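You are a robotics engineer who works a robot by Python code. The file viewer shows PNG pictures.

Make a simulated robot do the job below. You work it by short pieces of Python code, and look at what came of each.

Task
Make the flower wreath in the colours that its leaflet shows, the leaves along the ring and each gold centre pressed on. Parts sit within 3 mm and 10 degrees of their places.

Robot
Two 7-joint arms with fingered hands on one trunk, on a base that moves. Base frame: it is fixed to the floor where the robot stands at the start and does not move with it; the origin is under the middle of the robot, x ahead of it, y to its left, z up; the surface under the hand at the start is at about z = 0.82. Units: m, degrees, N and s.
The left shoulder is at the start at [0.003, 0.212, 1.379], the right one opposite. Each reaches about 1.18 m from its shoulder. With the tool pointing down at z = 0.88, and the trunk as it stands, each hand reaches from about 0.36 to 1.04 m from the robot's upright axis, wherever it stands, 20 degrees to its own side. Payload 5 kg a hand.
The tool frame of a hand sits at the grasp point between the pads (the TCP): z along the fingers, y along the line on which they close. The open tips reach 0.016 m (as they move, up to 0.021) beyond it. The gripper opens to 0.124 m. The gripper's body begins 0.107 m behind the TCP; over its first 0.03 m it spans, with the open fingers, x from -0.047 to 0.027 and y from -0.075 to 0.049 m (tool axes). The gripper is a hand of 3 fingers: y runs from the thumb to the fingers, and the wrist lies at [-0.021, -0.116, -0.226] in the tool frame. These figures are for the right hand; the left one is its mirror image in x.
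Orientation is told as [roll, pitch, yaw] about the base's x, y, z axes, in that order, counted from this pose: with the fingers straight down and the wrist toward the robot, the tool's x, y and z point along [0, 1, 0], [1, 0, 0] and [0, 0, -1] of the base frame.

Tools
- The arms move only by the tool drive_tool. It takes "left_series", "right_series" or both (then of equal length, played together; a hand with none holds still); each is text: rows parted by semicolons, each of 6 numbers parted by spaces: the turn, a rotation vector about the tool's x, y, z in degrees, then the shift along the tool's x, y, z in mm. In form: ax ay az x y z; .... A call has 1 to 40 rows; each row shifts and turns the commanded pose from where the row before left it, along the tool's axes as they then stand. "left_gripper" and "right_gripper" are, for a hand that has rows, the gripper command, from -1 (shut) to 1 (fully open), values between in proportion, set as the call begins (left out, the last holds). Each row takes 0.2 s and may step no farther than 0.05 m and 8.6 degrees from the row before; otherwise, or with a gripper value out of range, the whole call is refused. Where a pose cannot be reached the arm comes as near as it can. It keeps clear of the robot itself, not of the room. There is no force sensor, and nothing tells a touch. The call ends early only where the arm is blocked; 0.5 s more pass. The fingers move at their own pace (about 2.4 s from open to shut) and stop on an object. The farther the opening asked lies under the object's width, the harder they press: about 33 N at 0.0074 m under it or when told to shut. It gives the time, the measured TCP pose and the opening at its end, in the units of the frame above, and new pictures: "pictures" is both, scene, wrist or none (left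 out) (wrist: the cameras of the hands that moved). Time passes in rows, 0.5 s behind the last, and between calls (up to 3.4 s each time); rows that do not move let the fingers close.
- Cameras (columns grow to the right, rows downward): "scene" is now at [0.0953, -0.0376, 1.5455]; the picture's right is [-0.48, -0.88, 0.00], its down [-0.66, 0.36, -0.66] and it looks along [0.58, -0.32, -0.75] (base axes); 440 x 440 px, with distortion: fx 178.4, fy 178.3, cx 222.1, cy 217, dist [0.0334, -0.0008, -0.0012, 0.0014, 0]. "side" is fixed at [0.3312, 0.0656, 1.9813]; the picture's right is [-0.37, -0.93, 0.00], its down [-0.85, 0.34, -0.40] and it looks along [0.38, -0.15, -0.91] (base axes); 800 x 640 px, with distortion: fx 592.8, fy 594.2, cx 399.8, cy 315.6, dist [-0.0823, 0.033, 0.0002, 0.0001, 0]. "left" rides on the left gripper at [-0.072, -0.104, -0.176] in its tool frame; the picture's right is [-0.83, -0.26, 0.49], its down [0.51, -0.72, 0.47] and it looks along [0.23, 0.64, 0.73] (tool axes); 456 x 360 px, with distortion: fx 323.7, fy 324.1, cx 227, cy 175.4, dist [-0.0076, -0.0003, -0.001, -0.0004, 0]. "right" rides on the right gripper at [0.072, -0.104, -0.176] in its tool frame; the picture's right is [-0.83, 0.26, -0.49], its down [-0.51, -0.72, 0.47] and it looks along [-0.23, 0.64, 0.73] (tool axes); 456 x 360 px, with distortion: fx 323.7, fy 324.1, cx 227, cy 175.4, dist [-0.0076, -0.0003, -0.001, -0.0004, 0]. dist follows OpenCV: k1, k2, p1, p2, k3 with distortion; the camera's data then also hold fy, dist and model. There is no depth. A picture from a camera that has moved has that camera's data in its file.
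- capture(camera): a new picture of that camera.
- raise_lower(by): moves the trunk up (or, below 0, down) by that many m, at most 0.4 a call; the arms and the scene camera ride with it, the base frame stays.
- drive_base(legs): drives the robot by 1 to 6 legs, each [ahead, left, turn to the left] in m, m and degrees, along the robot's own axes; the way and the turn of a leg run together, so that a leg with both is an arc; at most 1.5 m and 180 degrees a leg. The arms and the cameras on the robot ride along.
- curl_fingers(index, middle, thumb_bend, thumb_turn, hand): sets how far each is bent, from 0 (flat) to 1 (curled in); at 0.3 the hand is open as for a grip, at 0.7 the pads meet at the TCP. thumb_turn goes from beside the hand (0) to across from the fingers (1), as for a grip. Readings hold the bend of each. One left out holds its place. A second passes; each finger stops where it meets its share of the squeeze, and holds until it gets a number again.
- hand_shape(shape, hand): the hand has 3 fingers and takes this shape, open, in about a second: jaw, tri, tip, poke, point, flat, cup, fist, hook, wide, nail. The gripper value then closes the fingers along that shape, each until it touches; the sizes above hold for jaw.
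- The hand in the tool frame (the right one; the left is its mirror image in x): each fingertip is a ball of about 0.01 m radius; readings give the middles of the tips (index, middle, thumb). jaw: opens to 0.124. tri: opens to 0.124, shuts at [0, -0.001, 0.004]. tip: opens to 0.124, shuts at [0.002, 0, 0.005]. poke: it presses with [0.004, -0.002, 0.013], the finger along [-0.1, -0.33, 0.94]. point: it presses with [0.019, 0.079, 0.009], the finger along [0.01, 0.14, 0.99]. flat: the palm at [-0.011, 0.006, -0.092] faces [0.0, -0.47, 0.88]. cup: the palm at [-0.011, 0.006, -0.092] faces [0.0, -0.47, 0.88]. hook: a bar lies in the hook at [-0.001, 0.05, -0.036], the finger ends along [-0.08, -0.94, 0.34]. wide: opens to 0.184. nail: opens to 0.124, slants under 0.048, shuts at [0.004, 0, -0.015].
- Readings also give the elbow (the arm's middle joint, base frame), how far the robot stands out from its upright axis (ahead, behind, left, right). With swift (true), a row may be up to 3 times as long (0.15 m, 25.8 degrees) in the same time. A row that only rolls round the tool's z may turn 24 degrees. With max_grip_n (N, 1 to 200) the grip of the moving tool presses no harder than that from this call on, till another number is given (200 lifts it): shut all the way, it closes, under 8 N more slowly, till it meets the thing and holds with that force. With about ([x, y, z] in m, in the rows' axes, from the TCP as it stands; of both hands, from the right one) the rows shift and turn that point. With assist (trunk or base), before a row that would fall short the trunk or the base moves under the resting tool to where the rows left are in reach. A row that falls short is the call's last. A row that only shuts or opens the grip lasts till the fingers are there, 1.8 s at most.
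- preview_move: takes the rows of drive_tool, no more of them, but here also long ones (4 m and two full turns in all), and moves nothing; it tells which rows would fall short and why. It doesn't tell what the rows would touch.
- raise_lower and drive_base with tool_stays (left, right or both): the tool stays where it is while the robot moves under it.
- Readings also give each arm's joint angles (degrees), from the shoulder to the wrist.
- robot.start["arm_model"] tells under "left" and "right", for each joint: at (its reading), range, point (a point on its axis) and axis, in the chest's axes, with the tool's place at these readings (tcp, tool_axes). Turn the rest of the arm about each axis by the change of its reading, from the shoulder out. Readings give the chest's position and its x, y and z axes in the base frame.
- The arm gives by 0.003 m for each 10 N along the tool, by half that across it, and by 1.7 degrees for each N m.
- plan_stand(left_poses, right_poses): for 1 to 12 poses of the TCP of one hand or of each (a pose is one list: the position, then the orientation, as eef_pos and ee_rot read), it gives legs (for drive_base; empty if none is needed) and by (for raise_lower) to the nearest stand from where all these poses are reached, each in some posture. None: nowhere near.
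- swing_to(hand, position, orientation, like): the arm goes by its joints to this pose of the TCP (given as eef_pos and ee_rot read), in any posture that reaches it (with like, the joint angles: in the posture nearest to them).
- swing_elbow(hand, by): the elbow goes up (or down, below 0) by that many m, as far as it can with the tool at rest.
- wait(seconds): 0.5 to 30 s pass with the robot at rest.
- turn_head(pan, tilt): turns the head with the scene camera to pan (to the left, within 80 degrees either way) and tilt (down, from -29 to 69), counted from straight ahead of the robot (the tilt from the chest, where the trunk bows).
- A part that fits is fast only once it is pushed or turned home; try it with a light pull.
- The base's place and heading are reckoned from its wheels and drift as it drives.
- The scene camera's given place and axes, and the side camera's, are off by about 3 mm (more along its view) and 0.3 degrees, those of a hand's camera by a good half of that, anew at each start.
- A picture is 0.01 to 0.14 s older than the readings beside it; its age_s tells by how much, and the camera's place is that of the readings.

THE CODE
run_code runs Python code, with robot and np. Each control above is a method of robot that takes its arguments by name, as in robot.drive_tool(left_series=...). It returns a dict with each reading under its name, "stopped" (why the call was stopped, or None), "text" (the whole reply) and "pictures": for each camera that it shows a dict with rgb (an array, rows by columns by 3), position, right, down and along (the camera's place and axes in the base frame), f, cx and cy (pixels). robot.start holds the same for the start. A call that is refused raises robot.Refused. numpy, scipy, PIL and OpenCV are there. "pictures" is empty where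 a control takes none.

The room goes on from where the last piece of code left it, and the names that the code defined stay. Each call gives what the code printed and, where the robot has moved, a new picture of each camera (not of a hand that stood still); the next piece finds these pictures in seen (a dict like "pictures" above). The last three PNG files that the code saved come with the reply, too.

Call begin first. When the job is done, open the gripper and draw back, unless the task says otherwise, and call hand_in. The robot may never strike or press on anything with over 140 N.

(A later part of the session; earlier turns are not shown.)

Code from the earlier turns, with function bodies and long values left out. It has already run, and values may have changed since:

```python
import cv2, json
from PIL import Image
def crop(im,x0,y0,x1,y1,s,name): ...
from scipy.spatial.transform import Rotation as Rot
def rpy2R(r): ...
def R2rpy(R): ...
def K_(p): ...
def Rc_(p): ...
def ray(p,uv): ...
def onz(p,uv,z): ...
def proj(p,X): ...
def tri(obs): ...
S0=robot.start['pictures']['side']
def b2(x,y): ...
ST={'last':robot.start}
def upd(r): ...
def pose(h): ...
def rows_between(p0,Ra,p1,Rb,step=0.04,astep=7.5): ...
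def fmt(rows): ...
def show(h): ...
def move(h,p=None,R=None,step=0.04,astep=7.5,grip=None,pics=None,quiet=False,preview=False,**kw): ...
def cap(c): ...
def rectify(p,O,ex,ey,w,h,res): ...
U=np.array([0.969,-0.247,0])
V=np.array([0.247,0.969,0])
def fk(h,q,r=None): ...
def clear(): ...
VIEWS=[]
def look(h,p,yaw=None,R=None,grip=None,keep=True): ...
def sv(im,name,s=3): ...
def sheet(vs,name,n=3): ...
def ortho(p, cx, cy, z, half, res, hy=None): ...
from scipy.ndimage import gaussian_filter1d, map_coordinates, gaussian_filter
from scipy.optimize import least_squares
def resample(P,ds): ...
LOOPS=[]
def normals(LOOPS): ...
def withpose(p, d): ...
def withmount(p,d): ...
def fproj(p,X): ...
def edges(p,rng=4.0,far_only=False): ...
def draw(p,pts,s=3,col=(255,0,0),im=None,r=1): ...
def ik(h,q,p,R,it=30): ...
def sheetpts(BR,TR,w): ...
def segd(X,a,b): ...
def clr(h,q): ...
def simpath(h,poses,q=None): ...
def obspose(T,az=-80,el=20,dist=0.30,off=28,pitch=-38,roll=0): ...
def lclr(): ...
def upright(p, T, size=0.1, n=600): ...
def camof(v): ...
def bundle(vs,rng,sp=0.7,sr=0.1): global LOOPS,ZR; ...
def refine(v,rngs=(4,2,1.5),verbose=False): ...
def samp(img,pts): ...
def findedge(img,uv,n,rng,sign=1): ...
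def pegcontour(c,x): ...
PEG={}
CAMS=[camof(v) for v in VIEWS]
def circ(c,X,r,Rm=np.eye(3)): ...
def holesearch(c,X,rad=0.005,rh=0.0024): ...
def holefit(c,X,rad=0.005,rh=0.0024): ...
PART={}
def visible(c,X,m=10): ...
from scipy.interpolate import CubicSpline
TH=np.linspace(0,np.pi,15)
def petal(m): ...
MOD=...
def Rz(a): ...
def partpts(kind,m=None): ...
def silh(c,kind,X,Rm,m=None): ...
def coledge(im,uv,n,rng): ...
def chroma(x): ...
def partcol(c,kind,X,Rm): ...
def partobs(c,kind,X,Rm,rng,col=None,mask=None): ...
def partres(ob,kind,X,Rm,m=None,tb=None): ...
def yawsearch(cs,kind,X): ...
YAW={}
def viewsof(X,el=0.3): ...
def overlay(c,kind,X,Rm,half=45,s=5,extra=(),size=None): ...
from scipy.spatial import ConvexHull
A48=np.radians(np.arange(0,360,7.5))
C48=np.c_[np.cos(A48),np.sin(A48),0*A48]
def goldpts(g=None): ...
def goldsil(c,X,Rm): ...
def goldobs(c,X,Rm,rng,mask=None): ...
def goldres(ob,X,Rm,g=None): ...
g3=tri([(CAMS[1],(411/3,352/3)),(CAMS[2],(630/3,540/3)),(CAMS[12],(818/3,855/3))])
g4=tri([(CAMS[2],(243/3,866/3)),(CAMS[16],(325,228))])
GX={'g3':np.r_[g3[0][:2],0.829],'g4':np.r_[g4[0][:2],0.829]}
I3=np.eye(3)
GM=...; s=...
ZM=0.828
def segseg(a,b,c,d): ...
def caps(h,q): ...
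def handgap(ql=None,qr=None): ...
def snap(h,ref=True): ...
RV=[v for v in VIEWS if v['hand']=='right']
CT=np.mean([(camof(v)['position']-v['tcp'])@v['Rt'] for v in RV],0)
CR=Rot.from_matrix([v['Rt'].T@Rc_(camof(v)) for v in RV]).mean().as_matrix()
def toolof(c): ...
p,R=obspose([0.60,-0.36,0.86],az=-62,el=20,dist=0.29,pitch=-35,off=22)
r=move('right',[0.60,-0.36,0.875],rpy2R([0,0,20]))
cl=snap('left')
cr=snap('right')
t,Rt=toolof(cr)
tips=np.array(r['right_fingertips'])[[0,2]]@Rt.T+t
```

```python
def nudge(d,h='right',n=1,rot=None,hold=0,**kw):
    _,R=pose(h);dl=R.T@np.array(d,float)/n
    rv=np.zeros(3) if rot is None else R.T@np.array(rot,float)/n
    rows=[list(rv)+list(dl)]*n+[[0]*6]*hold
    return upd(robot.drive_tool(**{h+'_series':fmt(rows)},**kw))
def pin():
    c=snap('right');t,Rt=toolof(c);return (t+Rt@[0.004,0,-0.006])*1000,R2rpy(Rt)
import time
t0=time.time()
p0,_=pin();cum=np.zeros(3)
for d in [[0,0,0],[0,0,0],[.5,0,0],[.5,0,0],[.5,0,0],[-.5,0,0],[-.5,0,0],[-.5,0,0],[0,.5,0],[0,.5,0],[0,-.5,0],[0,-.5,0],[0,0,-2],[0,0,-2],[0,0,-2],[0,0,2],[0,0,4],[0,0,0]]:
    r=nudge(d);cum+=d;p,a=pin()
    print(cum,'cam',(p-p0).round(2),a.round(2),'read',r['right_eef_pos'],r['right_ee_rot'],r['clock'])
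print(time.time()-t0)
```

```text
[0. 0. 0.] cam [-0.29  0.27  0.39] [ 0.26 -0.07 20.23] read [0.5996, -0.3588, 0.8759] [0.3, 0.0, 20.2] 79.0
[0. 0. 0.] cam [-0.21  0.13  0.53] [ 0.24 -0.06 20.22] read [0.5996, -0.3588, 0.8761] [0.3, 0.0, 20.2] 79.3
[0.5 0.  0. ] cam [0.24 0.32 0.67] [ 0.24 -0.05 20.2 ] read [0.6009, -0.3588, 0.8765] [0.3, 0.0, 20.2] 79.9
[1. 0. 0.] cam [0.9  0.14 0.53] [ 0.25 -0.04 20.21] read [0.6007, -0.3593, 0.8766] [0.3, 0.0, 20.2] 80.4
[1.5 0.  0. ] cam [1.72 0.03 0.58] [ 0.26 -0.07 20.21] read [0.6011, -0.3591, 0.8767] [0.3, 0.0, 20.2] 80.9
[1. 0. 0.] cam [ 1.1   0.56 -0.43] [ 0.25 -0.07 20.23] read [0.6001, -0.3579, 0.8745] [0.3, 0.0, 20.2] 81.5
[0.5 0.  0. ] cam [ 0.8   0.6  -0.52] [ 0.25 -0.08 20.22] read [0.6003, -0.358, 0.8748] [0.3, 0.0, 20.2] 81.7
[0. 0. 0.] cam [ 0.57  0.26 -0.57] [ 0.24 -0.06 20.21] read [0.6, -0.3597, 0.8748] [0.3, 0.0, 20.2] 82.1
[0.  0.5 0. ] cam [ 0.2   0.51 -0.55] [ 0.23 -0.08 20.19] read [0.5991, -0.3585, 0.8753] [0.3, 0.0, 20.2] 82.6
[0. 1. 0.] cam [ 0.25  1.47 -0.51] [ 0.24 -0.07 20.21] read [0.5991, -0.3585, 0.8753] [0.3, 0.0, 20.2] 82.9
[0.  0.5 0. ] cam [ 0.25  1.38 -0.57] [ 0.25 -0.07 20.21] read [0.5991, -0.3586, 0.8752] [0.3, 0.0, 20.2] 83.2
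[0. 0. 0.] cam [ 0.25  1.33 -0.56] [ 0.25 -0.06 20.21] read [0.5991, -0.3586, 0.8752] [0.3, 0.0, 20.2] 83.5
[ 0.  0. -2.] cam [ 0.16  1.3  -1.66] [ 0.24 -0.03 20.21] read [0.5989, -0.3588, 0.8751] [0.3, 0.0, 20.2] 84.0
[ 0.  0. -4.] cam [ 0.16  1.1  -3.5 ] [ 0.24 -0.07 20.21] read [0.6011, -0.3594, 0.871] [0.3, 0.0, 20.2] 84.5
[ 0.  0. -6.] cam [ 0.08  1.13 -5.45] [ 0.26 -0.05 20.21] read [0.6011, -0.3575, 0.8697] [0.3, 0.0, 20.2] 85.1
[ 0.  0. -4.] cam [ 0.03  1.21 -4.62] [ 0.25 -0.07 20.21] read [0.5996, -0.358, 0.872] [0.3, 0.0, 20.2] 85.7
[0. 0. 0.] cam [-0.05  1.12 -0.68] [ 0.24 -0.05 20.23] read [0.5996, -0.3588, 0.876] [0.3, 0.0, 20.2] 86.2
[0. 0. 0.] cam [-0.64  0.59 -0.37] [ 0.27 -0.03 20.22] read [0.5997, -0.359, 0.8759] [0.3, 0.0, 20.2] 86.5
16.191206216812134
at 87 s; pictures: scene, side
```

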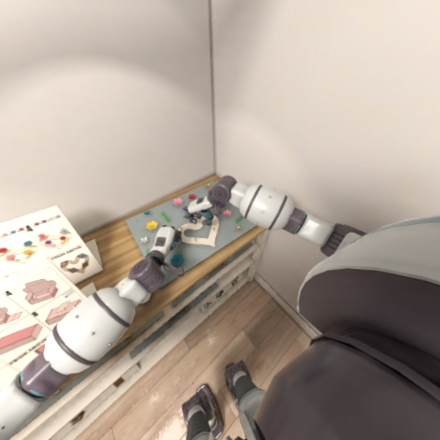

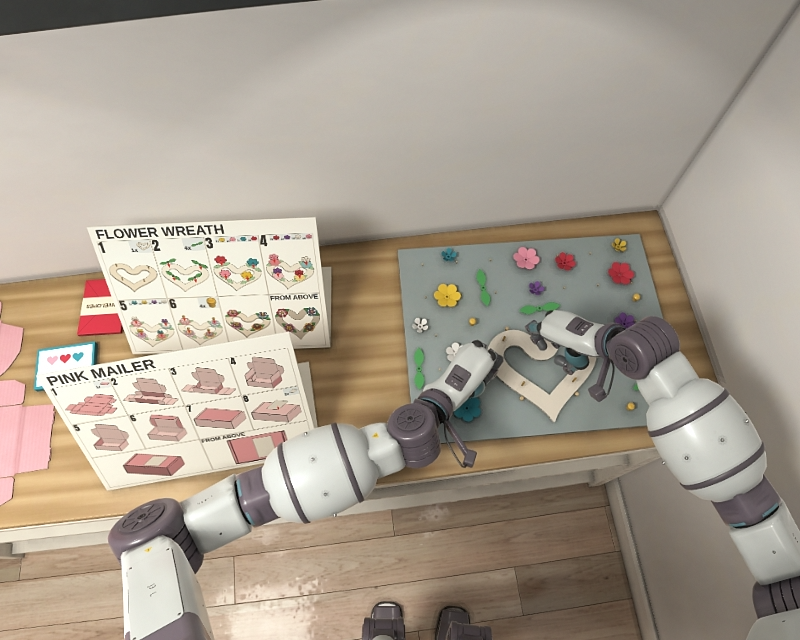

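```python
cum=np.zeros(3);p0,_=pin()
def rep(tag):
    p,a=pin();r=ST['last'];print(tag,cum,'cam',(p-p0).round(2),r['right_eef_pos'],r['chest position'],r['clock'])
for i in range(5):
    upd(robot.wait(seconds=1.0));rep('wait')
for d in [[0,.5,0],[0,.5,0],[0,-.5,0],[0,-.5,0],[.5,0,0],[-.5,0,0],[0,0,-2],[0,0,-2]]:
    nudge(d);cum+=d;rep('step')
    for i in range(2): upd(robot.wait(seconds=1.0));rep('   w')
```

```text
wait [0. 0. 0.] cam [ 0.08  0.02 -0.05] [0.5997, -0.3589, 0.8759] [0.1101, 0.1, 1.3817] 87.5
wait [0. 0. 0.] cam [ 0.07  0.01 -0.09] [0.5997, -0.359, 0.8759] [0.1101, 0.1, 1.3817] 88.5
wait [0. 0. 0.] cam [ 0.06  0.01 -0.06] [0.5997, -0.359, 0.8759] [0.1101, 0.1, 1.3817] 89.5
wait [0. 0. 0.] cam [ 0.06  0.02 -0.06] [0.5997, -0.3589, 0.8759] [0.1101, 0.1, 1.3817] 90.5
wait [0. 0. 0.] cam [ 0.07  0.02 -0.07] [0.5997, -0.359, 0.8759] [0.1101, 0.1, 1.3817] 91.5
step [0.  0.5 0. ] cam [ 0.07  0.02 -0.06] [0.5997, -0.3589, 0.8759] [0.1101, 0.1, 1.3817] 91.8
   w [0.  0.5 0. ] cam [ 0.06  0.01 -0.05] [0.5997, -0.359, 0.8759] [0.1101, 0.1, 1.3817] 92.8
   w [0.  0.5 0. ] cam [ 0.06  0.02 -0.06] [0.5997, -0.3589, 0.8759] [0.1101, 0.1, 1.3817] 93.8
step [0. 1. 0.] cam [ 0.51  0.87 -0.1 ] [0.5999, -0.358, 0.8763] [0.1102, 0.1, 1.3817] 94.4
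   w [0. 1. 0.] cam [-0.23  1.02 -0.1 ] [0.5999, -0.3582, 0.8763] [0.1101, 0.1, 1.3817] 95.4
   w [0. 1. 0.] cam [-0.27  1.03 -0.14] [0.5998, -0.3581, 0.8763] [0.1101, 0.1, 1.3817] 96.4
step [0.  0.5 0. ] cam [-0.09  0.72 -0.04] [0.5995, -0.3592, 0.8747] [0.11, 0.1, 1.3817] 96.9
   w [0.  0.5 0. ] cam [ 0.35  0.24 -0.09] [0.5995, -0.359, 0.8746] [0.1101, 0.1, 1.3817] 97.9
   w [0.  0.5 0. ] cam [ 0.36  0.2  -0.05] [0.5995, -0.3591, 0.8747] [0.1101, 0.1, 1.3817] 98.9
step [0. 0. 0.] cam [ 0.36  0.2  -0.08] [0.5995, -0.3591, 0.8746] [0.1101, 0.1, 1.3817] 99.2
   w [0. 0. 0.] cam [ 0.36  0.2  -0.06] [0.5995, -0.3591, 0.8747] [0.1101, 0.1, 1.3817] 100.2
   w [0. 0. 0.] cam [ 0.36  0.19 -0.06] [0.5995, -0.359, 0.8746] [0.1101, 0.1, 1.3817] 101.2
step [0.5 0.  0. ] cam [ 0.56 -0.23 -0.15] [0.6014, -0.3585, 0.8749] [0.11, 0.1, 1.3817] 101.6
   w [0.5 0.  0. ] cam [ 0.91 -0.55 -0.12] [0.6014, -0.3583, 0.8748] [0.1101, 0.1, 1.3817] 102.6
   w [0.5 0.  0. ] cam [ 0.91 -0.58 -0.13] [0.6014, -0.3584, 0.8748] [0.1101, 0.1, 1.3817] 103.6
step [0. 0. 0.] cam [ 0.92 -0.59 -0.13] [0.6014, -0.3584, 0.8748] [0.1101, 0.1, 1.3817] 103.9
   w [0. 0. 0.] cam [ 0.91 -0.58 -0.13] [0.6014, -0.3584, 0.8748] [0.1101, 0.1, 1.3817] 104.9
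   w [0. 0. 0.] cam [ 0.92 -0.58 -0.13] [0.6014, -0.3584, 0.8748] [0.1101, 0.1, 1.3817] 105.9
step [ 0.  0. -2.] cam [ 0.83 -0.65 -1.54] [0.5993, -0.3588, 0.8726] [0.1101, 0.1, 1.3817] 106.4
   w [ 0.  0. -2.] cam [ 0.89 -0.55 -2.12] [0.5994, -0.3588, 0.8729] [0.1101, 0.1, 1.3817] 107.4
   w [ 0.  0. -2.] cam [ 0.88 -0.57 -2.13] [0.5994, -0.3588, 0.8729] [0.1101, 0.1, 1.3817] 108.4
step [ 0.  0. -4.] cam [ 0.8  -0.63 -3.88] [0.6008, -0.3598, 0.8706] [0.1101, 0.1, 1.3817] 108.9
   w [ 0.  0. -4.] cam [ 0.87 -0.56 -4.14] [0.6009, -0.3598, 0.8709] [0.1101, 0.1, 1.3817] 109.9
   w [ 0.  0. -4.] cam [ 0.88 -0.6  -4.14] [0.6009, -0.3598, 0.8709] [0.1101, 0.1, 1.3817] 110.9
at 111 s; pictures: scene, right, side
```

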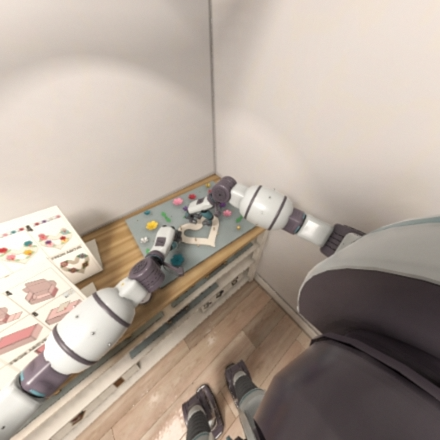

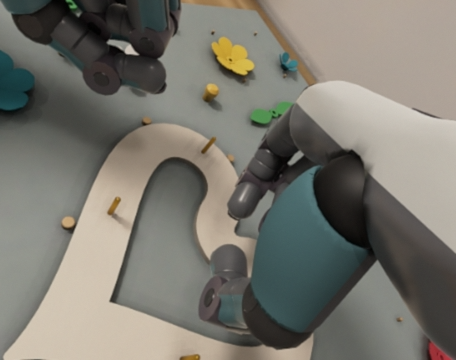

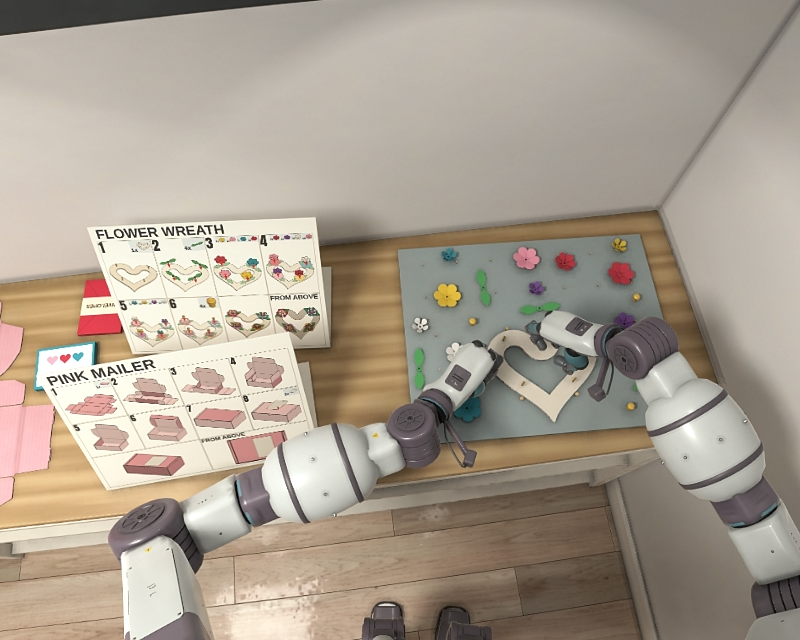

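```python
def settle(t=1.0): return upd(robot.wait(seconds=t))
def grip(g,n=2,h='right',**kw):
    return upd(robot.drive_tool(**{h+'_series':fmt([[0]*6]*n),h+'_gripper':g},**kw))
r=move('right',[0.59,-0.35,0.935],rpy2R([0,0,28]));print(clear(),handgap())
p,R=obspose([0.60,-0.36,0.86],az=-62,el=20,dist=0.29,pitch=-42,off=22)
q=simpath('left',[(p+[-0.01,0.01,0.02],R)])
r=move('left',p+[-0.01,0.01,0.02],R);print(lclr(),handgap())
tiles=[];SH={}
def sideview(tag):
    r=settle(0.6);cl=snap('left');cr=snap('right');t,Rt=toolof(cr)
    # plane x=0.003 of the tool; picture right = -y, down = +z ; 0.25 mm/px ; y 70..-70, z -50..25
    im=rectify(cl,t+Rt@[0.003,0.07,-0.05],-Rt[:,1],Rt[:,2],0.14-1e-9,0.075-1e-9,0.00025).copy()
    for y in range(-60,70,10): cv2.line(im,(int((70-y)*4),290),(int((70-y)*4),300),(255,0,0) if y else (0,0,255),1)
    for z in range(-40,30,10): cv2.line(im,(0,int((z+50)*4)),(10,int((z+50)*4)),(255,0,0) if z else (0,0,255),1)
    for f in np.array(r['right_fingertips'])[[0,2]]: cv2.circle(im,(int((70-f[1]*1000)*4),int((f[2]*1000+50)*4)),40,(0,255,0),1)
    cv2.putText(im,tag,(200,20),0,0.6,(255,0,0),2);tiles.append(im);SH[tag]=(cl,cr,r)
    print(tag,r['right_opening'],r['right_fingertips'],r['right_bend'])
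grip(-0.72,4);sideview('nail-0.72')
grip(-0.92,4);sideview('nail-0.92')
r=upd(robot.hand_shape(shape='tip',hand='right'))
for g in [0.1,-0.2,-0.45,-0.8]:
    grip(g,1);sideview('tip%.2f'%g)
Image.fromarray(np.vstack([np.hstack(tiles[i:i+2]) for i in (0,2,4)])).save('a.png')
Image.fromarray(np.hstack([SH[k][1]['rgb'][120:,130:330] for k in SH])).save('b.png')
```

```text
right pos [0.588, -0.348, 0.9344] rot [-0.1, 0.3, 27.8] open 0.0221 q [34.0, 46.0, -33.4, 107.8, 64.1, -67.4, -17.4] t 111.9
elbow v -0.449 z 1.085, wrist v -0.285 0.058
[ 0.635  -0.2249  0.918 ] [ 31.  34. -62. 114. -30. -39.  69.] min 0.048 {'leaflet': np.float64(0.063), 'elbow': array([0.49 , 0.422, 1.007]), 'ev': np.float64(0.53), 'eu': np.float64(0.37), 'wrist': array([ 0.513, -0.021,  1.008])}
left pos [0.6351, -0.2251, 0.9195] rot [0.2, -42.0, -53.9] open 0.0 q [30.7, 34.0, -62.6, 114.0, -30.2, -38.6, 69.4] t 113.0
{'leaflet': np.float64(0.063), 'elbow': array([0.49 , 0.422, 1.008]), 'ev': np.float64(0.53), 'eu': np.float64(0.37), 'wrist': array([ 0.513, -0.021,  1.009])} 0.051
nail-0.72 0.0171 [[0.0048, 0.0185, -0.0136], [-0.0129, -0.0051, -0.057], [0.003, -0.0189, -0.0155]] [0.72, 0.93, 0.5, 1.0]
nail-0.92 0.0053 [[0.0053, 0.0132, -0.0142], [-0.0129, -0.0051, -0.057], [0.0027, -0.0131, -0.0158]] [0.74, 0.93, 0.51, 1.0]
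tip0.10 0.0679 [[0.0009, 0.0443, 0.005], [-0.0127, -0.0044, -0.056], [-0.0002, -0.0453, 0.0045]] [0.47, 0.93, 0.48, 1.0]
tip-0.20 0.05 [[0.0008, 0.0344, 0.0049], [-0.0122, -0.0041, -0.0565], [-0.0004, -0.0357, 0.0039]] [0.53, 0.93, 0.54, 1.0]
tip-0.45 0.0346 [[0.0011, 0.0268, 0.0048], [-0.0132, -0.0043, -0.0574], [-0.0001, -0.0273, 0.0047]] [0.58, 0.93, 0.59, 1.0]
tip-0.80 0.0139 [[0.0033, 0.0158, 0.0052], [-0.0129, -0.004, -0.0565], [0.0003, -0.0169, 0.003]] [0.66, 0.93, 0.66, 1.0]
at 127 s; pictures: scene, right, left, side, a.png, b.png
```

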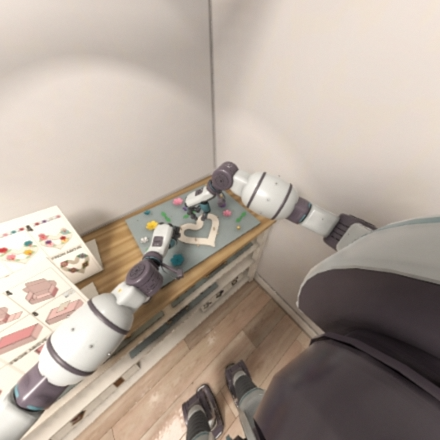

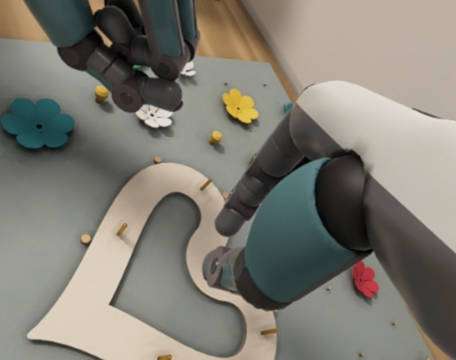

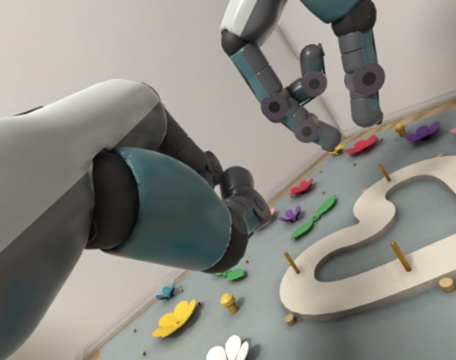

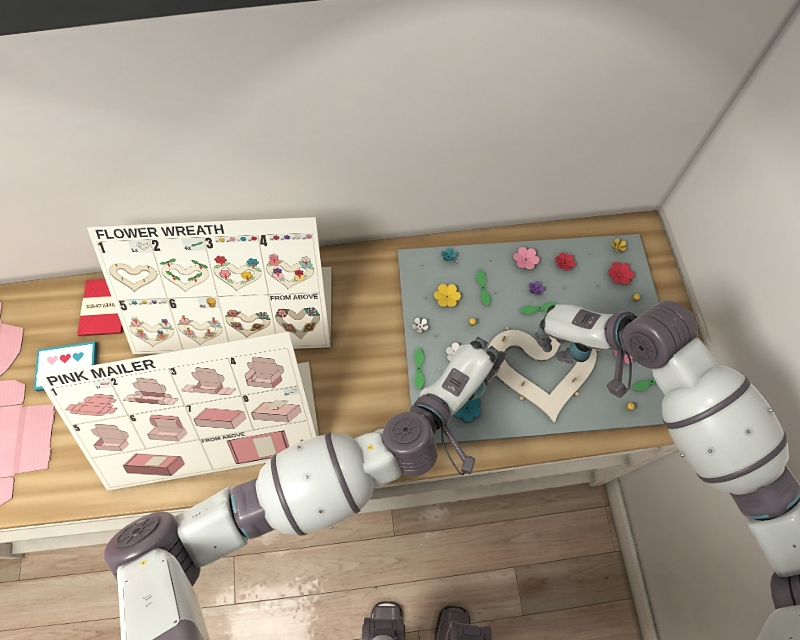

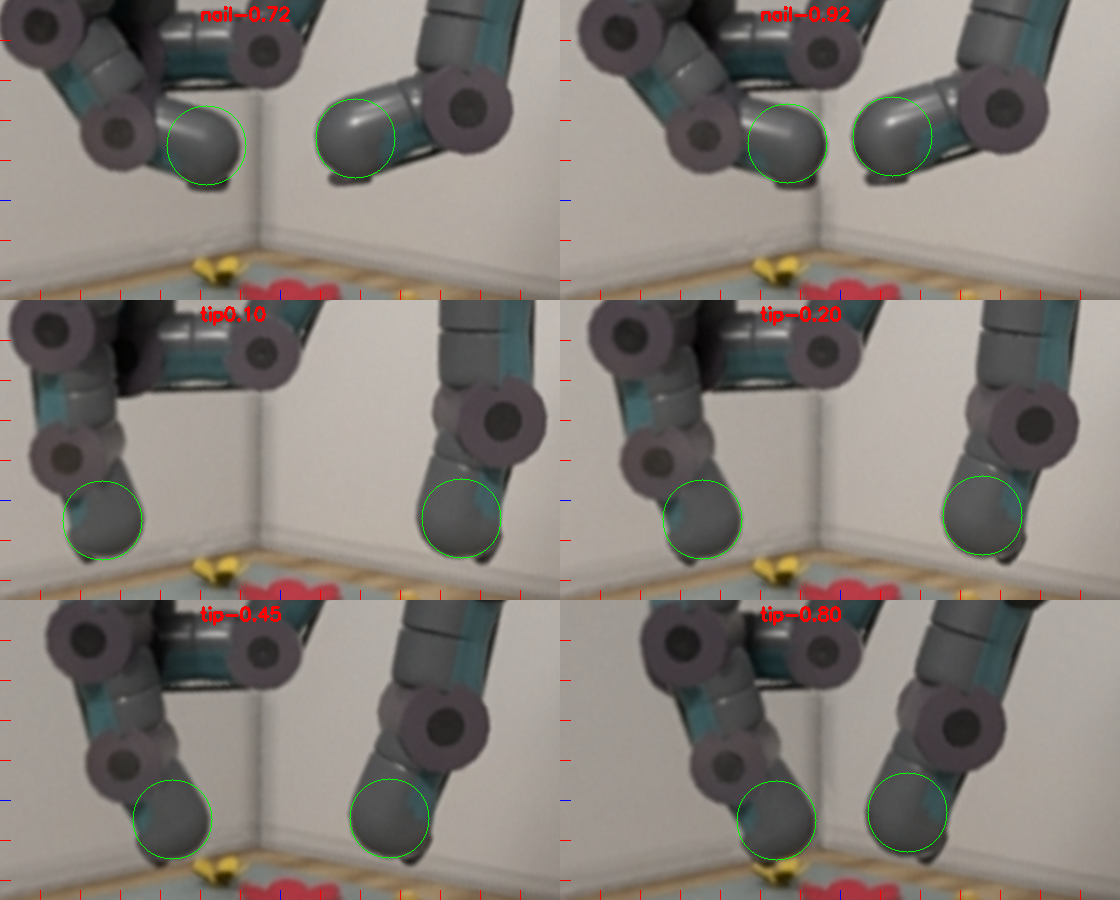

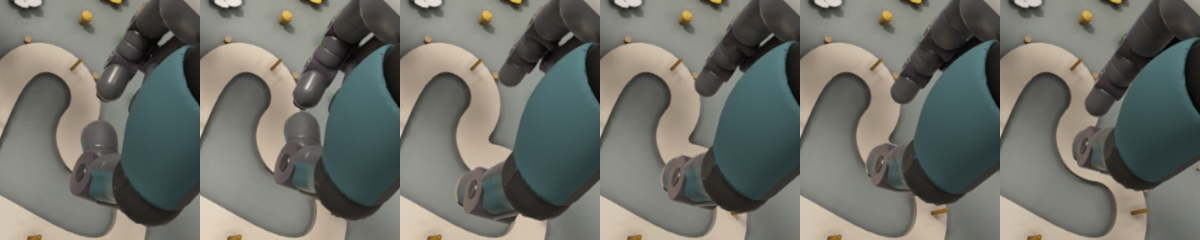

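```python
PARK=(np.array([0.50,-0.02,1.06]),rpy2R([0,-35,-55]))
q=simpath('left',[([0.56,-0.14,0.98],rpy2R([0,-38,-55])),PARK])
r=move('left',[0.56,-0.14,0.98],rpy2R([0,-38,-55]));r=move('left',*PARK);print(lclr())
n0=len(VIEWS)
c=look('right',[0.52,-0.50,0.92],-35)
c=look('right',[0.60,-0.57,0.93],-40)
c=look('right',[0.72,-0.60,0.93],-35)
c=look('right',[0.80,-0.52,0.93],-20)
c=look('right',[0.83,-0.32,0.93],-10)
c=look('right',[0.70,-0.20,0.93],10);print(handgap())
for v in VIEWS[n0:]: v['d']=np.zeros(6);CAMS.append(refine(v,verbose=True))
sheet(VIEWS[n0:],'a.png')
```

```text
[ 0.56 -0.14  0.98] [ 29.  45. -64. 133. -23. -49.  65.] min 0.069 {'leaflet': np.float64(0.147), 'elbow': array([0.492, 0.5  , 1.05 ]), 'ev': np.float64(0.606), 'eu': np.float64(0.353), 'wrist': array([0.446, 0.061, 1.086])}
[ 0.5  -0.02  1.06] [ 25.  62. -62. 153. -19. -56.  67.] min 0.153 {'leaflet': np.float64(0.154), 'elbow': array([0.48 , 0.608, 1.143]), 'ev': np.float64(0.708), 'eu': np.float64(0.315), 'wrist': array([0.389, 0.176, 1.178])}
left pos [0.5597, -0.1412, 0.9795] rot [-0.1, -37.9, -55.2] open 0.0 q [29.5, 44.6, -64.6, 133.4, -22.5, -49.4, 64.6] t 129.0
left pos [0.5289, -0.0807, 1.0204] rot [-0.1, -36.5, -55.2] open 0.0 q [27.7, 52.5, -63.7, 143.8, -20.2, -53.4, 64.7] t 130.2
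{'leaflet': np.float64(0.156), 'elbow': array([0.489, 0.553, 1.088]), 'ev': np.float64(0.657), 'eu': np.float64(0.337), 'wrist': array([0.416, 0.118, 1.133])}
right pos [0.5225, -0.4994, 0.9209] rot [0.0, -0.1, -34.9] open 0.0139 q [18.5, 48.2, -18.2, 113.5, 27.5, -74.4, 40.1] t 132.7
  settled [0.5224, -0.4993, 0.9207] [-0.1, -0.1, -34.9] elbow v -0.450 z 1.067, wrist v -0.334
right pos [0.5997, -0.5705, 0.9286] rot [0.0, 0.3, -40.0] open 0.014 q [31.2, 42.1, -21.0, 98.2, 26.7, -75.4, 36.3] t 134.2
  settled [0.6, -0.5708, 0.9288] [-0.1, 0.1, -39.9] elbow v -0.428 z 1.061, wrist v -0.374
right pos [0.7178, -0.5997, 0.9318] rot [0.2, 0.0, -35.2] open 0.014 q [45.7, 33.0, -26.1, 77.6, 27.3, -69.3, 25.2] t 136.6
  settled [0.7181, -0.5996, 0.9317] [0.2, 0.0, -35.2] elbow v -0.383 z 1.080, wrist v -0.381
right pos [0.8001, -0.5208, 0.9278] rot [-0.4, 0.0, -19.7] open 0.014 q [51.9, 26.2, -32.0, 70.0, 32.7, -65.2, 12.8] t 138.3
  settled [0.8002, -0.5207, 0.9276] [-0.2, 0.0, -19.8] elbow v -0.339 z 1.093, wrist v -0.315
right pos [0.8313, -0.3198, 0.9299] rot [0.1, 0.1, -10.1] open 0.014 q [49.4, 18.4, -38.2, 81.3, 27.3, -71.1, 18.7] t 141.0
  settled [0.8312, -0.32, 0.9299] [0.1, 0.1, -10.1] elbow v -0.277 z 1.058, wrist v -0.134
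right pos [0.6997, -0.1989, 0.9326] rot [-0.4, -0.2, 10.2] open 0.014 q [39.0, 25.7, -41.3, 106.4, 34.2, -75.2, 12.0] t 143.0
  settled [0.6997, -0.1988, 0.9324] [-0.1, -0.1, 10.1] elbow v -0.320 z 1.018, wrist v -0.087
0.046
  refine right 178 med 0.05 [-0.72  0.04 -0.01 -0.03  0.05  0.07]
  refine right 0 med 0.00 [0. 0. 0. 0. 0. 0.]
  refine right 0 med 0.00 [0. 0. 0. 0. 0. 0.]
  refine right 0 med 0.00 [0. 0. 0. 0. 0. 0.]
  refine right 0 med 0.00 [0. 0. 0. 0. 0. 0.]
  refine right 32 med 0.05 [-0.3   0.33 -0.32  0.05  0.04 -0.01]
at 143 s; pictures: scene, right, left, side, a.png
```

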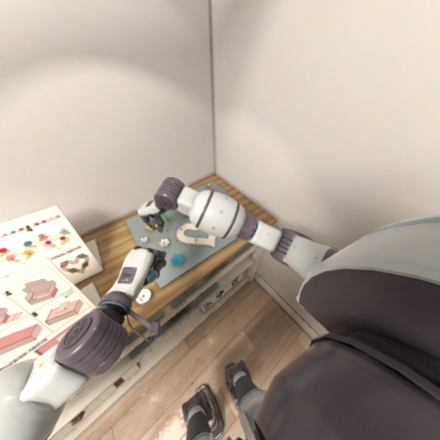

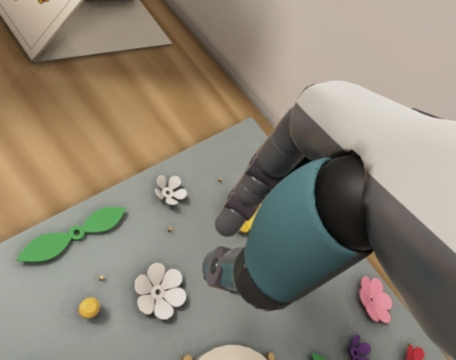

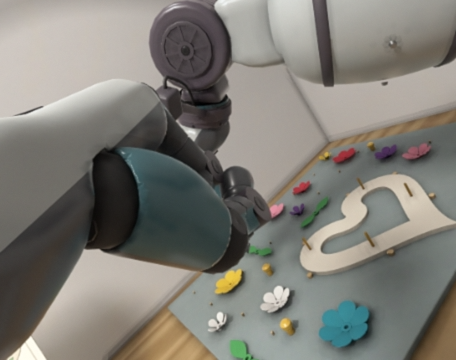

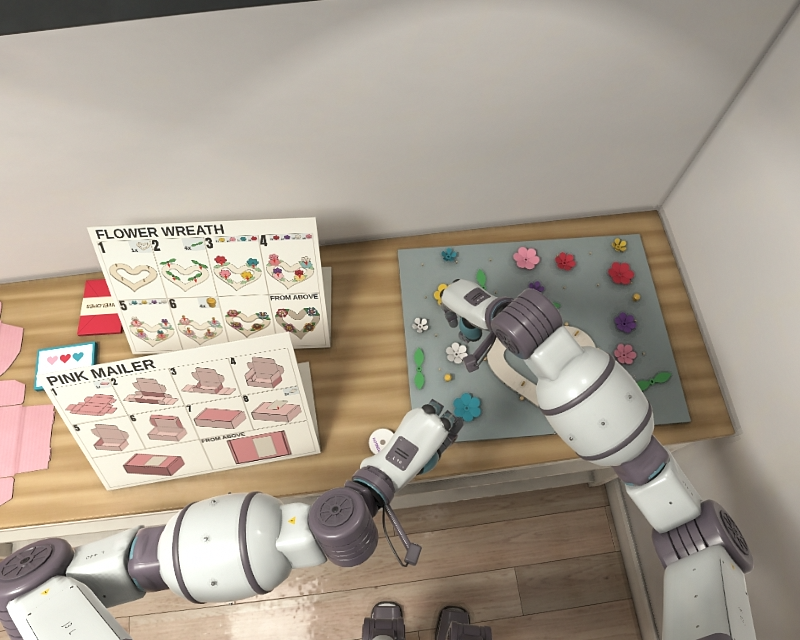

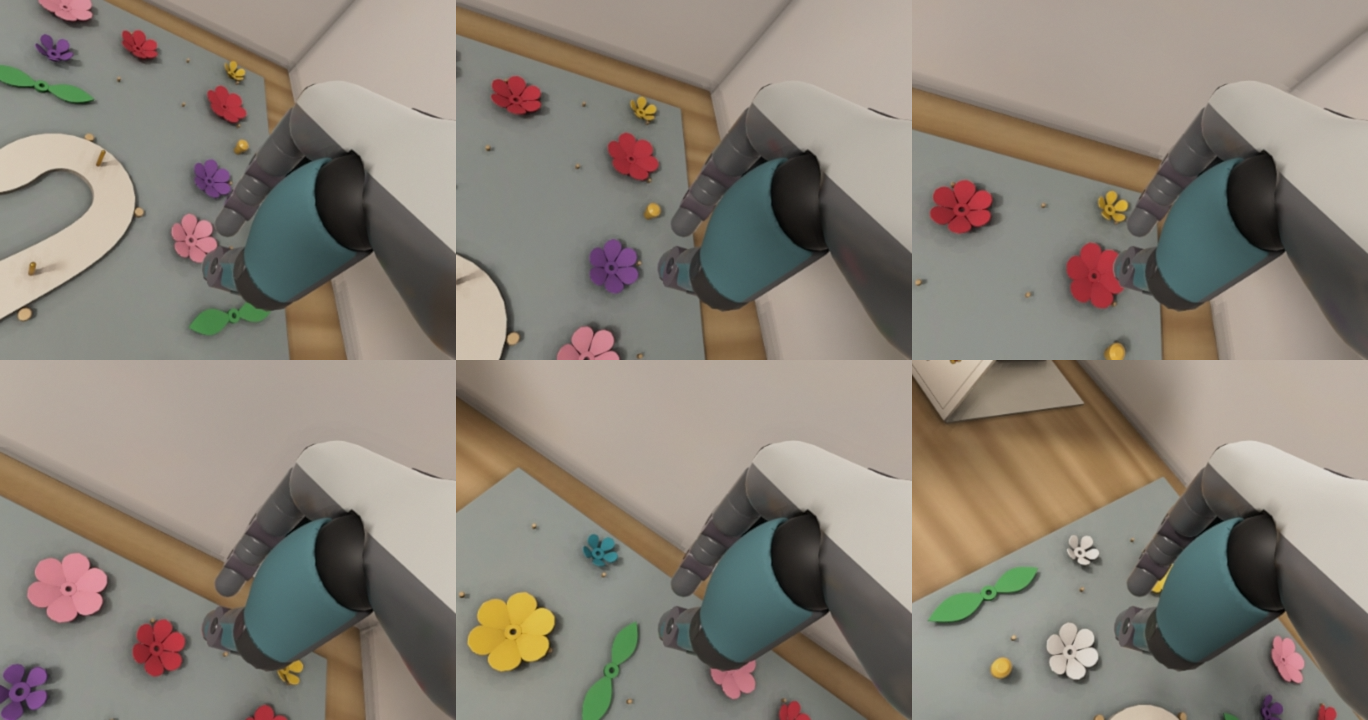

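```python
ZH=0.832
def fitpart(cs,kind,X,Rm,dof='flat',rngs=(3,2,1.5,1.2),col=None,masks=None,hole=False,prior=None):
    X=np.array(X,float);X0=X.copy();R00=Rm.copy();s=None
    for rng in rngs:
        if kind=='g':
            obs=[goldobs(c,X,Rm,rng,None if masks is None else masks[i]) for i,c in enumerate(cs)];res=lambda ob,XX,RR:goldres(ob,XX,RR)
        else:
            tb=partpts(kind);obs=[partobs(c,kind,X,Rm,rng,None if col is None else col[i],None if masks is None else masks[i]) for i,c in enumerate(cs)];res=lambda ob,XX,RR:partres(ob,kind,XX,RR,tb=tb)
        obs=[o for o in obs if o is not None and len(o[1])]
        if not obs: return X,Rm,dict(n=[0],med=9,sd=None)
        sig=np.array(prior if prior is not None else ([10,10,0.02,0.02,0.02,30] if dof=='flat' else [10,10,10,15,15,30]),float)
        d0=np.r_[(X-X0)*1000,Rot.from_matrix(Rm@R00.T).as_rotvec(degrees=True)]
        def f(y): 
            XX=X+y[:3]/1000;RR=Rot.from_rotvec(np.radians(y[3:])).as_matrix()@Rm
            return np.concatenate([res(o,XX,RR) for o in obs])/0.3
        y=np.zeros(6)
        for it in range(6):
            r0=f(y);J=np.array([(f(y+np.eye(6)[a]*0.01)-r0)/0.01 for a in range(6)]).T
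            w=1/(1+(r0/max(1.2,rng*3/2**it))**2);H=J.T@(J*w[:,None])+np.diag(1/sig**2)
            y=y-np.linalg.solve(H,J.T@(w*r0)+(y+d0)/sig**2)
        X=X+y[:3]/1000;Rm=Rot.from_rotvec(np.radians(y[3:])).as_matrix()@Rm
    return X,Rm,dict(n=[len(o[1]) for o in obs],med=round(float(np.median(np.abs(r0))*0.3),2),sd=np.sqrt(np.diag(np.linalg.inv(H))).round(2))
def yawof(Rm): return np.degrees(np.arctan2(Rm[1,0],Rm[0,0]))
for k in PART:
    if k[0]=='g': continue
    X=PART[k].copy();X[2]=ZH;cs=[c for c in CAMS if visible(c,X,5) and (c['position']-X)[2]/np.linalg.norm(c['position']-X)>0.45]
    cs=sorted(cs,key=lambda c:np.linalg.norm(c['position']-X))[:4]
    if not cs: print(k,'no view');continue
    X=holefit(cs[0],X,0.008)[0]
    X,Rm,inf=fitpart(cs,k[0],X,Rz(yawsearch(cs,k[0],X)))
    PART[k]=X;YAW[k]=yawof(Rm)%(360/MOD[k[0]]['n']);print(k,X*1000,round(YAW[k],1),inf['n'],inf['med'])
PART.update(GX);PART['g1']=np.array([0.652,-0.606,ZM]);PART['g2']=np.array([0.448,-0.472,ZM])
# mosaic
res=0.0005;x0,y0=0.97,-0.04;xs,ys=np.meshgrid(x0-np.arange(1160)*res,y0-np.arange(1360)*res,indexing='ij')
G=np.stack([xs,ys,np.full(xs.shape,0.833)],-1);Sx=dict(S0);Sx['position']=S0['position']+[-0.001,0.005,0]
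mos=cv2.remap(S0['rgb'],*np.moveaxis(fproj(Sx,G).astype(np.float32),-1,0),cv2.INTER_CUBIC);best=np.full(xs.shape,0.55)
hm=np.zeros((360,456),np.uint8);cv2.fillPoly(hm,[np.array([(205,215),(228,170),(293,70),(456,70),(456,360),(180,360),(190,255)])],1)
for c in CAMS:
    if c['hand']!='right': continue
    uv=fproj(c,G).astype(np.float32);d=c['position']-G;q=d[...,2]/np.linalg.norm(d,axis=2)
    ok=(cv2.remap(1-hm,uv[...,0],uv[...,1],cv2.INTER_NEAREST)>0)&(q>best)&((-d@c['along'])>0.08)
    mos[ok]=cv2.remap(c['rgb'],uv[...,0],uv[...,1],cv2.INTER_CUBIC)[ok];best[ok]=q[ok]
def mp(X): return (int((y0-X[1])/res),int((x0-X[0])/res))
m2=mos.copy()
for k,X in PART.items():
    cv2.putText(m2,k,(mp(X)[0]+10,mp(X)[1]-10),0,0.5,(0,0,0),1)
    if k[0]=='l' and k in YAW:
        a=np.radians(YAW[k]+90);u=np.array([np.cos(a),np.sin(a),0]);w=np.array([-u[1],u[0],0])
        cv2.polylines(m2,[np.array([mp(X+u*s*0.058+w*t*0.012) for s,t in [(1,1),(1,-1),(-1,-1),(-1,1)]])],True,(255,0,0),1)
Image.fromarray(m2).save('a.png')
```

```text
S_teal [ 898.9103 -270.6053  831.9996] 47.5 [72, 60, 55, 53] 0.2
L_pink [ 829.228  -428.1602  831.9904] 57.2 [37, 51, 47, 42] 0.16
M_red [ 789.7327 -505.2303  831.9931] 51.2 [62, 36, 46, 31] 0.2
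S_yel [ 781.6466 -640.7359  831.997 ] 62.6 [53, 20, 53, 52] 0.25
L_red [ 718.3305 -607.1314  831.9999] 2.2 [14, 32, 44, 56] 0.2
L_yel [ 810.0318 -228.3068  832.0073] 5.5 [54, 56, 59, 59] 0.14
leafA [ 800.5457 -309.8047  832.0008] 166.1 [39, 29, 26, 37] 0.14
S_pur [ 754.2379 -413.687   832.0027] 30.6 [58, 61, 60, 56] 0.17
leafB [ 711.379  -401.9766  832.0027] 76.8 [41, 37, 38, 36] 0.14
M_pur [ 612.2441 -554.8204  831.9963] 47.2 [59, 36] 0.2
M_pink [ 550.0531 -518.5188  831.9999] 1.7 [58, 58] 0.11
leafC [ 477.6707 -543.9299  832.0003] 88.9 [31] 0.09
S_wht [ 767.5029 -147.6715  831.9915] 6.5 [86, 64, 47, 72] 0.16
M_wht [ 681.9738 -193.8346  832.0139] 46.0 [66, 55, 60, 63] 0.15
leafD [ 681.7183 -109.9079  832.0045] 158.4 [12, 32, 38] 0.19
L_teal [ 570.1045 -166.9373  831.9997] 40.7 [35] 0.13
at 143 s; pictures: a.png
```

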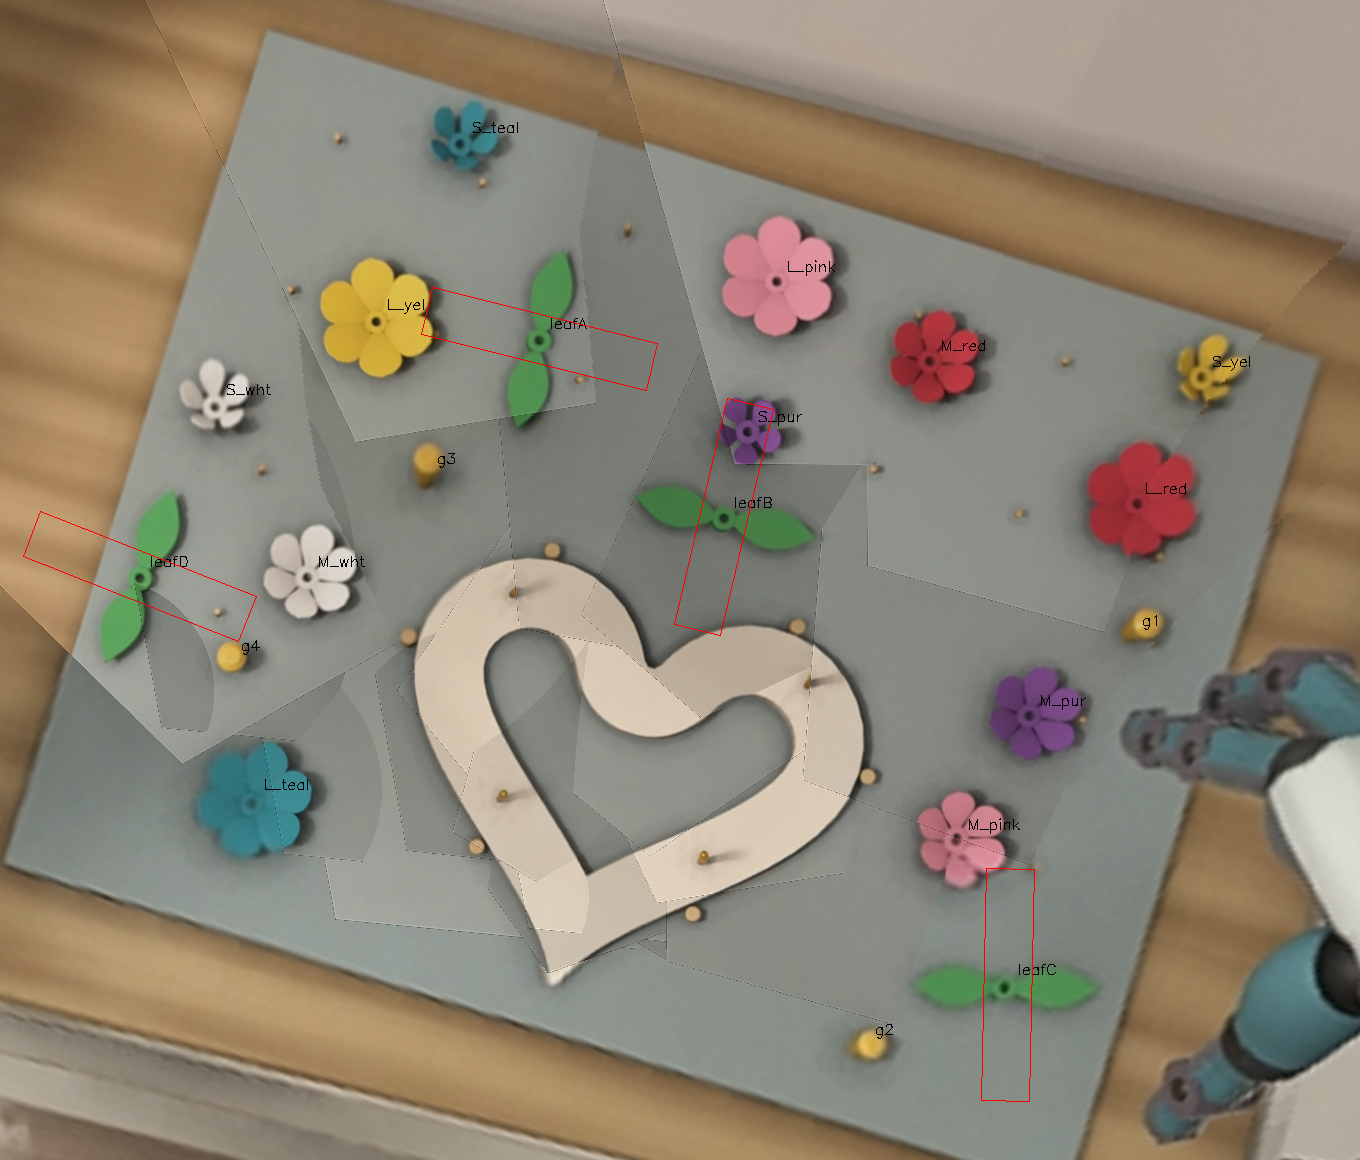

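```python
LEAFDIR={}
Pall=np.vstack(LOOPS);Nall,_=normals(LOOPS);n1=len(LOOPS[0])
for k,x in PEG.items():
    out=[]
    for sl in (slice(0,n1),slice(n1,None)):
        d=np.linalg.norm(Pall[sl]-x[:2],axis=1);i=d.argmin();w=np.exp(-((d-d.min())/0.0005));n=(Nall[sl]*w[:,None]).sum(0)
        out.append((np.degrees(np.arctan2(n[1],n[0]))+90+107.25+90)%180-90);out.append(d.min()*1000)
    print(k,np.round(out,1))
r=move('right',[0.62,-0.38,0.93],rpy2R([0,0,-20]));print(clear())
r=upd(robot.swing_elbow(hand='right',by=-0.08));show('right');print(clear())
def simR(poses,q=None):
    q=np.array(ST['last']['right_joint angles']) if q is None else q
    for p,yaw in poses:
        R=rpy2R([0,0,yaw]) if np.ndim(yaw)==0 else yaw
        _,p0,Ra,_=fk('right',q);rv=Rot.from_matrix(Ra.T@R).as_rotvec();ev=0;hg=9
        for s in np.linspace(0,1,12)[1:]:
            q=ik('right',q,p0+(np.array(p)-p0)*s,Ra@Rot.from_rotvec(rv*s).as_matrix());P=fk('right',q)[0];ev=min(ev,P[3]@V);hg=min(hg,handgap(None,q))
        print(np.round(p,3),np.round(R2rpy(R)[2]),q.round(0),'min elbow v %.3f z %.2f u %.2f wrist v %.3f u %.2f gap %.3f leaflet %.3f'%(ev,P[3][2],P[3]@U,P[5]@V,P[5]@U,hg,clr('right',q)['leaflet']))
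    return q
for p,y in [([.478,-.544,.823],-20),([.478,-.544,.823],-1),([.539,-.39,.84],24),([.673,-.296,.84],15),([.571,-.29,.84],-58),([.627,-.443,.84],-49),([.80,-.31,.823],66),([.80,-.31,.823],-85),([.682,-.11,.823],68),([.682,-.11,.823],-95)]:
    simR([(p,y)])
```

```text
UL [30.1 17.  30.  17.5]
UR [-30.1  17.1 -29.7  17.4]
LL [-40.9  17.2 -41.2  17.2]
LR [41.1 17.3 41.1 17.1]
right pos [0.62, -0.3803, 0.9306] rot [0.0, 0.3, -20.2] open 0.014 q [29.7, 36.9, -28.6, 111.2, 26.6, -78.2, 30.9] t 145.6
elbow v -0.393 z 1.031, wrist v -0.224
right pos [0.6199, -0.38, 0.9288] rot [0.1, -0.2, -20.0] open 0.014 q [22.2, 18.8, -10.1, 111.2, 16.6, -85.2, 11.3] t 147.1
elbow v -0.261 z 0.950, wrist v -0.227
[ 0.478 -0.544  0.823] -20.0 [  7.  31.   5. 103.  33. -67.  -3.] min elbow v -0.337 z 0.97 u 0.05 wrist v -0.419 u 0.48 gap 0.162 leaflet 0.568
[ 0.478 -0.544  0.823] -1.0 [  9.  36.   3.  99.  50. -66. -23.] min elbow v -0.373 z 0.99 u 0.06 wrist v -0.456 u 0.49 gap 0.164 leaflet 0.592
[ 0.539 -0.39   0.84 ] 24.0 [ 15.  33. -11. 104.  55. -73. -33.] min elbow v -0.356 z 0.98 u 0.11 wrist v -0.333 u 0.54 gap 0.154 leaflet 0.428
[ 0.673 -0.296  0.84 ] 15.0 [ 26.  20. -21.  97.  37. -72. -18.] min elbow v -0.269 z 0.96 u 0.21 wrist v -0.196 u 0.63 gap 0.124 leaflet 0.286
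[ 0.571 -0.29   0.84 ] -58.0 [ 10.   4. -16. 114. -23. -90.  44.] min elbow v -0.252 z 0.90 u 0.12 wrist v -0.075 u 0.53 gap 0.019 leaflet 0.245
[ 0.627 -0.443  0.84 ] -49.0 [ 21.  12.  -7. 100.  -5. -80.  31.] min elbow v -0.258 z 0.93 u 0.19 wrist v -0.226 u 0.61 gap 0.152 leaflet 0.379
[ 0.8   -0.31   0.823] 66.0 [ 54.  10. -30.  48.  65. -82. -80.] min elbow v -0.289 z 1.08 u 0.41 wrist v -0.220 u 0.85 gap 0.153 leaflet 0.274
[ 0.8   -0.31   0.823] -85.0 [ 39. -10. -14.  67. -37. -91.  73.] min elbow v -0.242 z 1.00 u 0.36 wrist v -0.001 u 0.79 gap -0.021 leaflet 0.139
[ 0.682 -0.11   0.823] 68.0 [ 36.  14. -37.  87.  59. -82. -56.] min elbow v -0.274 z 0.98 u 0.29 wrist v -0.056 u 0.69 gap 0.056 leaflet 0.115
[ 0.682 -0.11   0.823] -95.0 [  20.  -20.  -24.   86.  -51. -106.   83.] min elbow v -0.234 z 0.96 u 0.23 wrist v 0.173 u 0.65 gap -0.104 leaflet -0.018
at 147 s; pictures: scene, right, side
```

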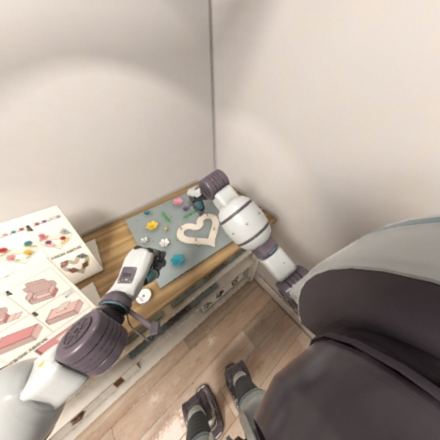

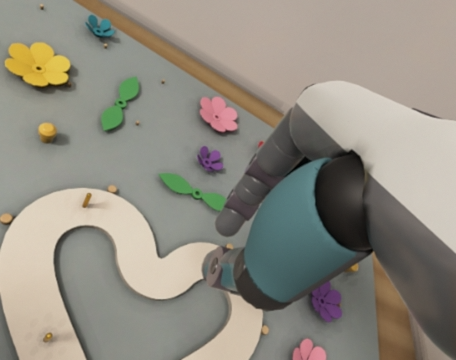

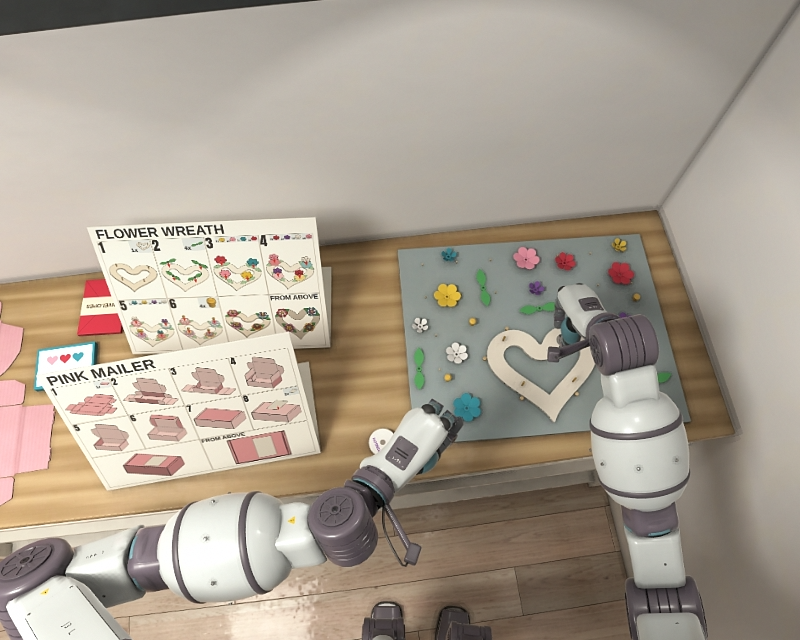

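```python
LEAFDIR=dict(UL=-76.8,UR=-137.7,LL=-148.3,LR=-66.2)
COL={}
def kindof(nm): return nm[0]
def locate(nm,c=None,search=False,free=False):
    c=c or snap('right');k=kindof(nm);X=PART[nm].copy();Rm=Rz(YAW.get(nm,0))
    X,Rm,inf=fitpart([c],k,X,Rm,rngs=(5,3,2,1.5,1.2) if search else (3,2,1.5,1.2),prior=[10,10,0.7 if free else 0.02,.02,.02,30])
    return c,X,Rm,inf
def rotfix(Rt,Rw): return Rot.from_matrix(Rw@Rt.T).as_rotvec(degrees=True)
def centre(nm,gp,Rw,h,tol=0.5,n=4,off=(0,0,0)):
    # bring the tool point gp to h over the part's origin
    for i in range(n):
        c,X,Rm,inf=locate(nm,search=(i==0),free=True);t,Rt=toolof(c);g=t+Rt@gp
        d=(X+np.array(off)+[0,0,h]-g)*1000;rv=rotfix(Rt,Rw)
        print(' ',nm,(X*1000).round(1),'yaw %.1f'%yawof(Rm),inf['n'],inf['med'],'ring',c['n'],'err',d.round(2),rv.round(1))
        if min(inf['n'])<8: print('weak fit');break
        if np.abs(d).max()<tol or i==n-1: break
        nudge(d,n=max(1,int(np.abs(d).max()/8)+1),rot=rv if np.abs(rv).max()>0.4 else None,about=list(gp));settle(0.8)
    return c,X,Rm,d
GPN=np.array([0.004,0.0,-0.0035])
r=upd(robot.hand_shape(shape='nail',hand='right'));grip(-0.72,1)
Rw=rpy2R([0,0,-12]);X=PART['leafC']
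r=move('right',X-Rw@GPN+[0,0,0.06],Rw);print(clear())
r=move('right',X-Rw@GPN+[0,0,0.018],Rw);settle()
c,X,Rm,d=centre('leafC',GPN,Rw,0.016)
t,Rt=toolof(c)
Image.fromarray(overlay(c,'l',X,Rm,80,5,extra=[([fproj(c,t+Rt@GPN)],(255,0,0))])).save('a.png');print(ST['last']['right_fingertips'])
```

```text
right pos [0.476, -0.5476, 0.8879] rot [0.2, 0.1, -12.0] open 0.0175 q [9.8, 34.2, 6.9, 106.2, 42.2, -74.0, -9.3] t 152.9
elbow v -0.367 z 0.986, wrist v -0.441
right pos [0.4771, -0.549, 0.8479] rot [-0.1, -0.2, -11.9] open 0.0175 q [8.3, 32.8, 5.9, 103.2, 40.9, -69.4, -11.4] t 153.8
  leafC [ 477.4 -543.8  832.3] yaw 88.5 [24] 0.14 ring 119 err [ 0.45  0.12 -2.69] [ 0.1  0.2 -0. ]
  leafC [ 477.5 -544.   832.3] yaw 88.8 [19] 0.14 ring 111 err [ 0.68 -0.18  0.24] [ 0.1  0.2 -0. ]
  leafC [ 477.3 -543.8  832.6] yaw 88.5 [19] 0.09 ring 114 err [-0.79  0.17  0.3 ] [0.1 0.1 0. ]
  leafC [ 477.7 -544.1  832.2] yaw 88.8 [24] 0.11 ring 112 err [0.04 0.67 0.46] [ 0.1  0.2 -0.1]
[[0.0049, 0.0184, -0.0154], [-0.0129, -0.0034, -0.0573], [0.0034, -0.0185, -0.0176]]
at 159 s; pictures: scene, right, side, a.png
```

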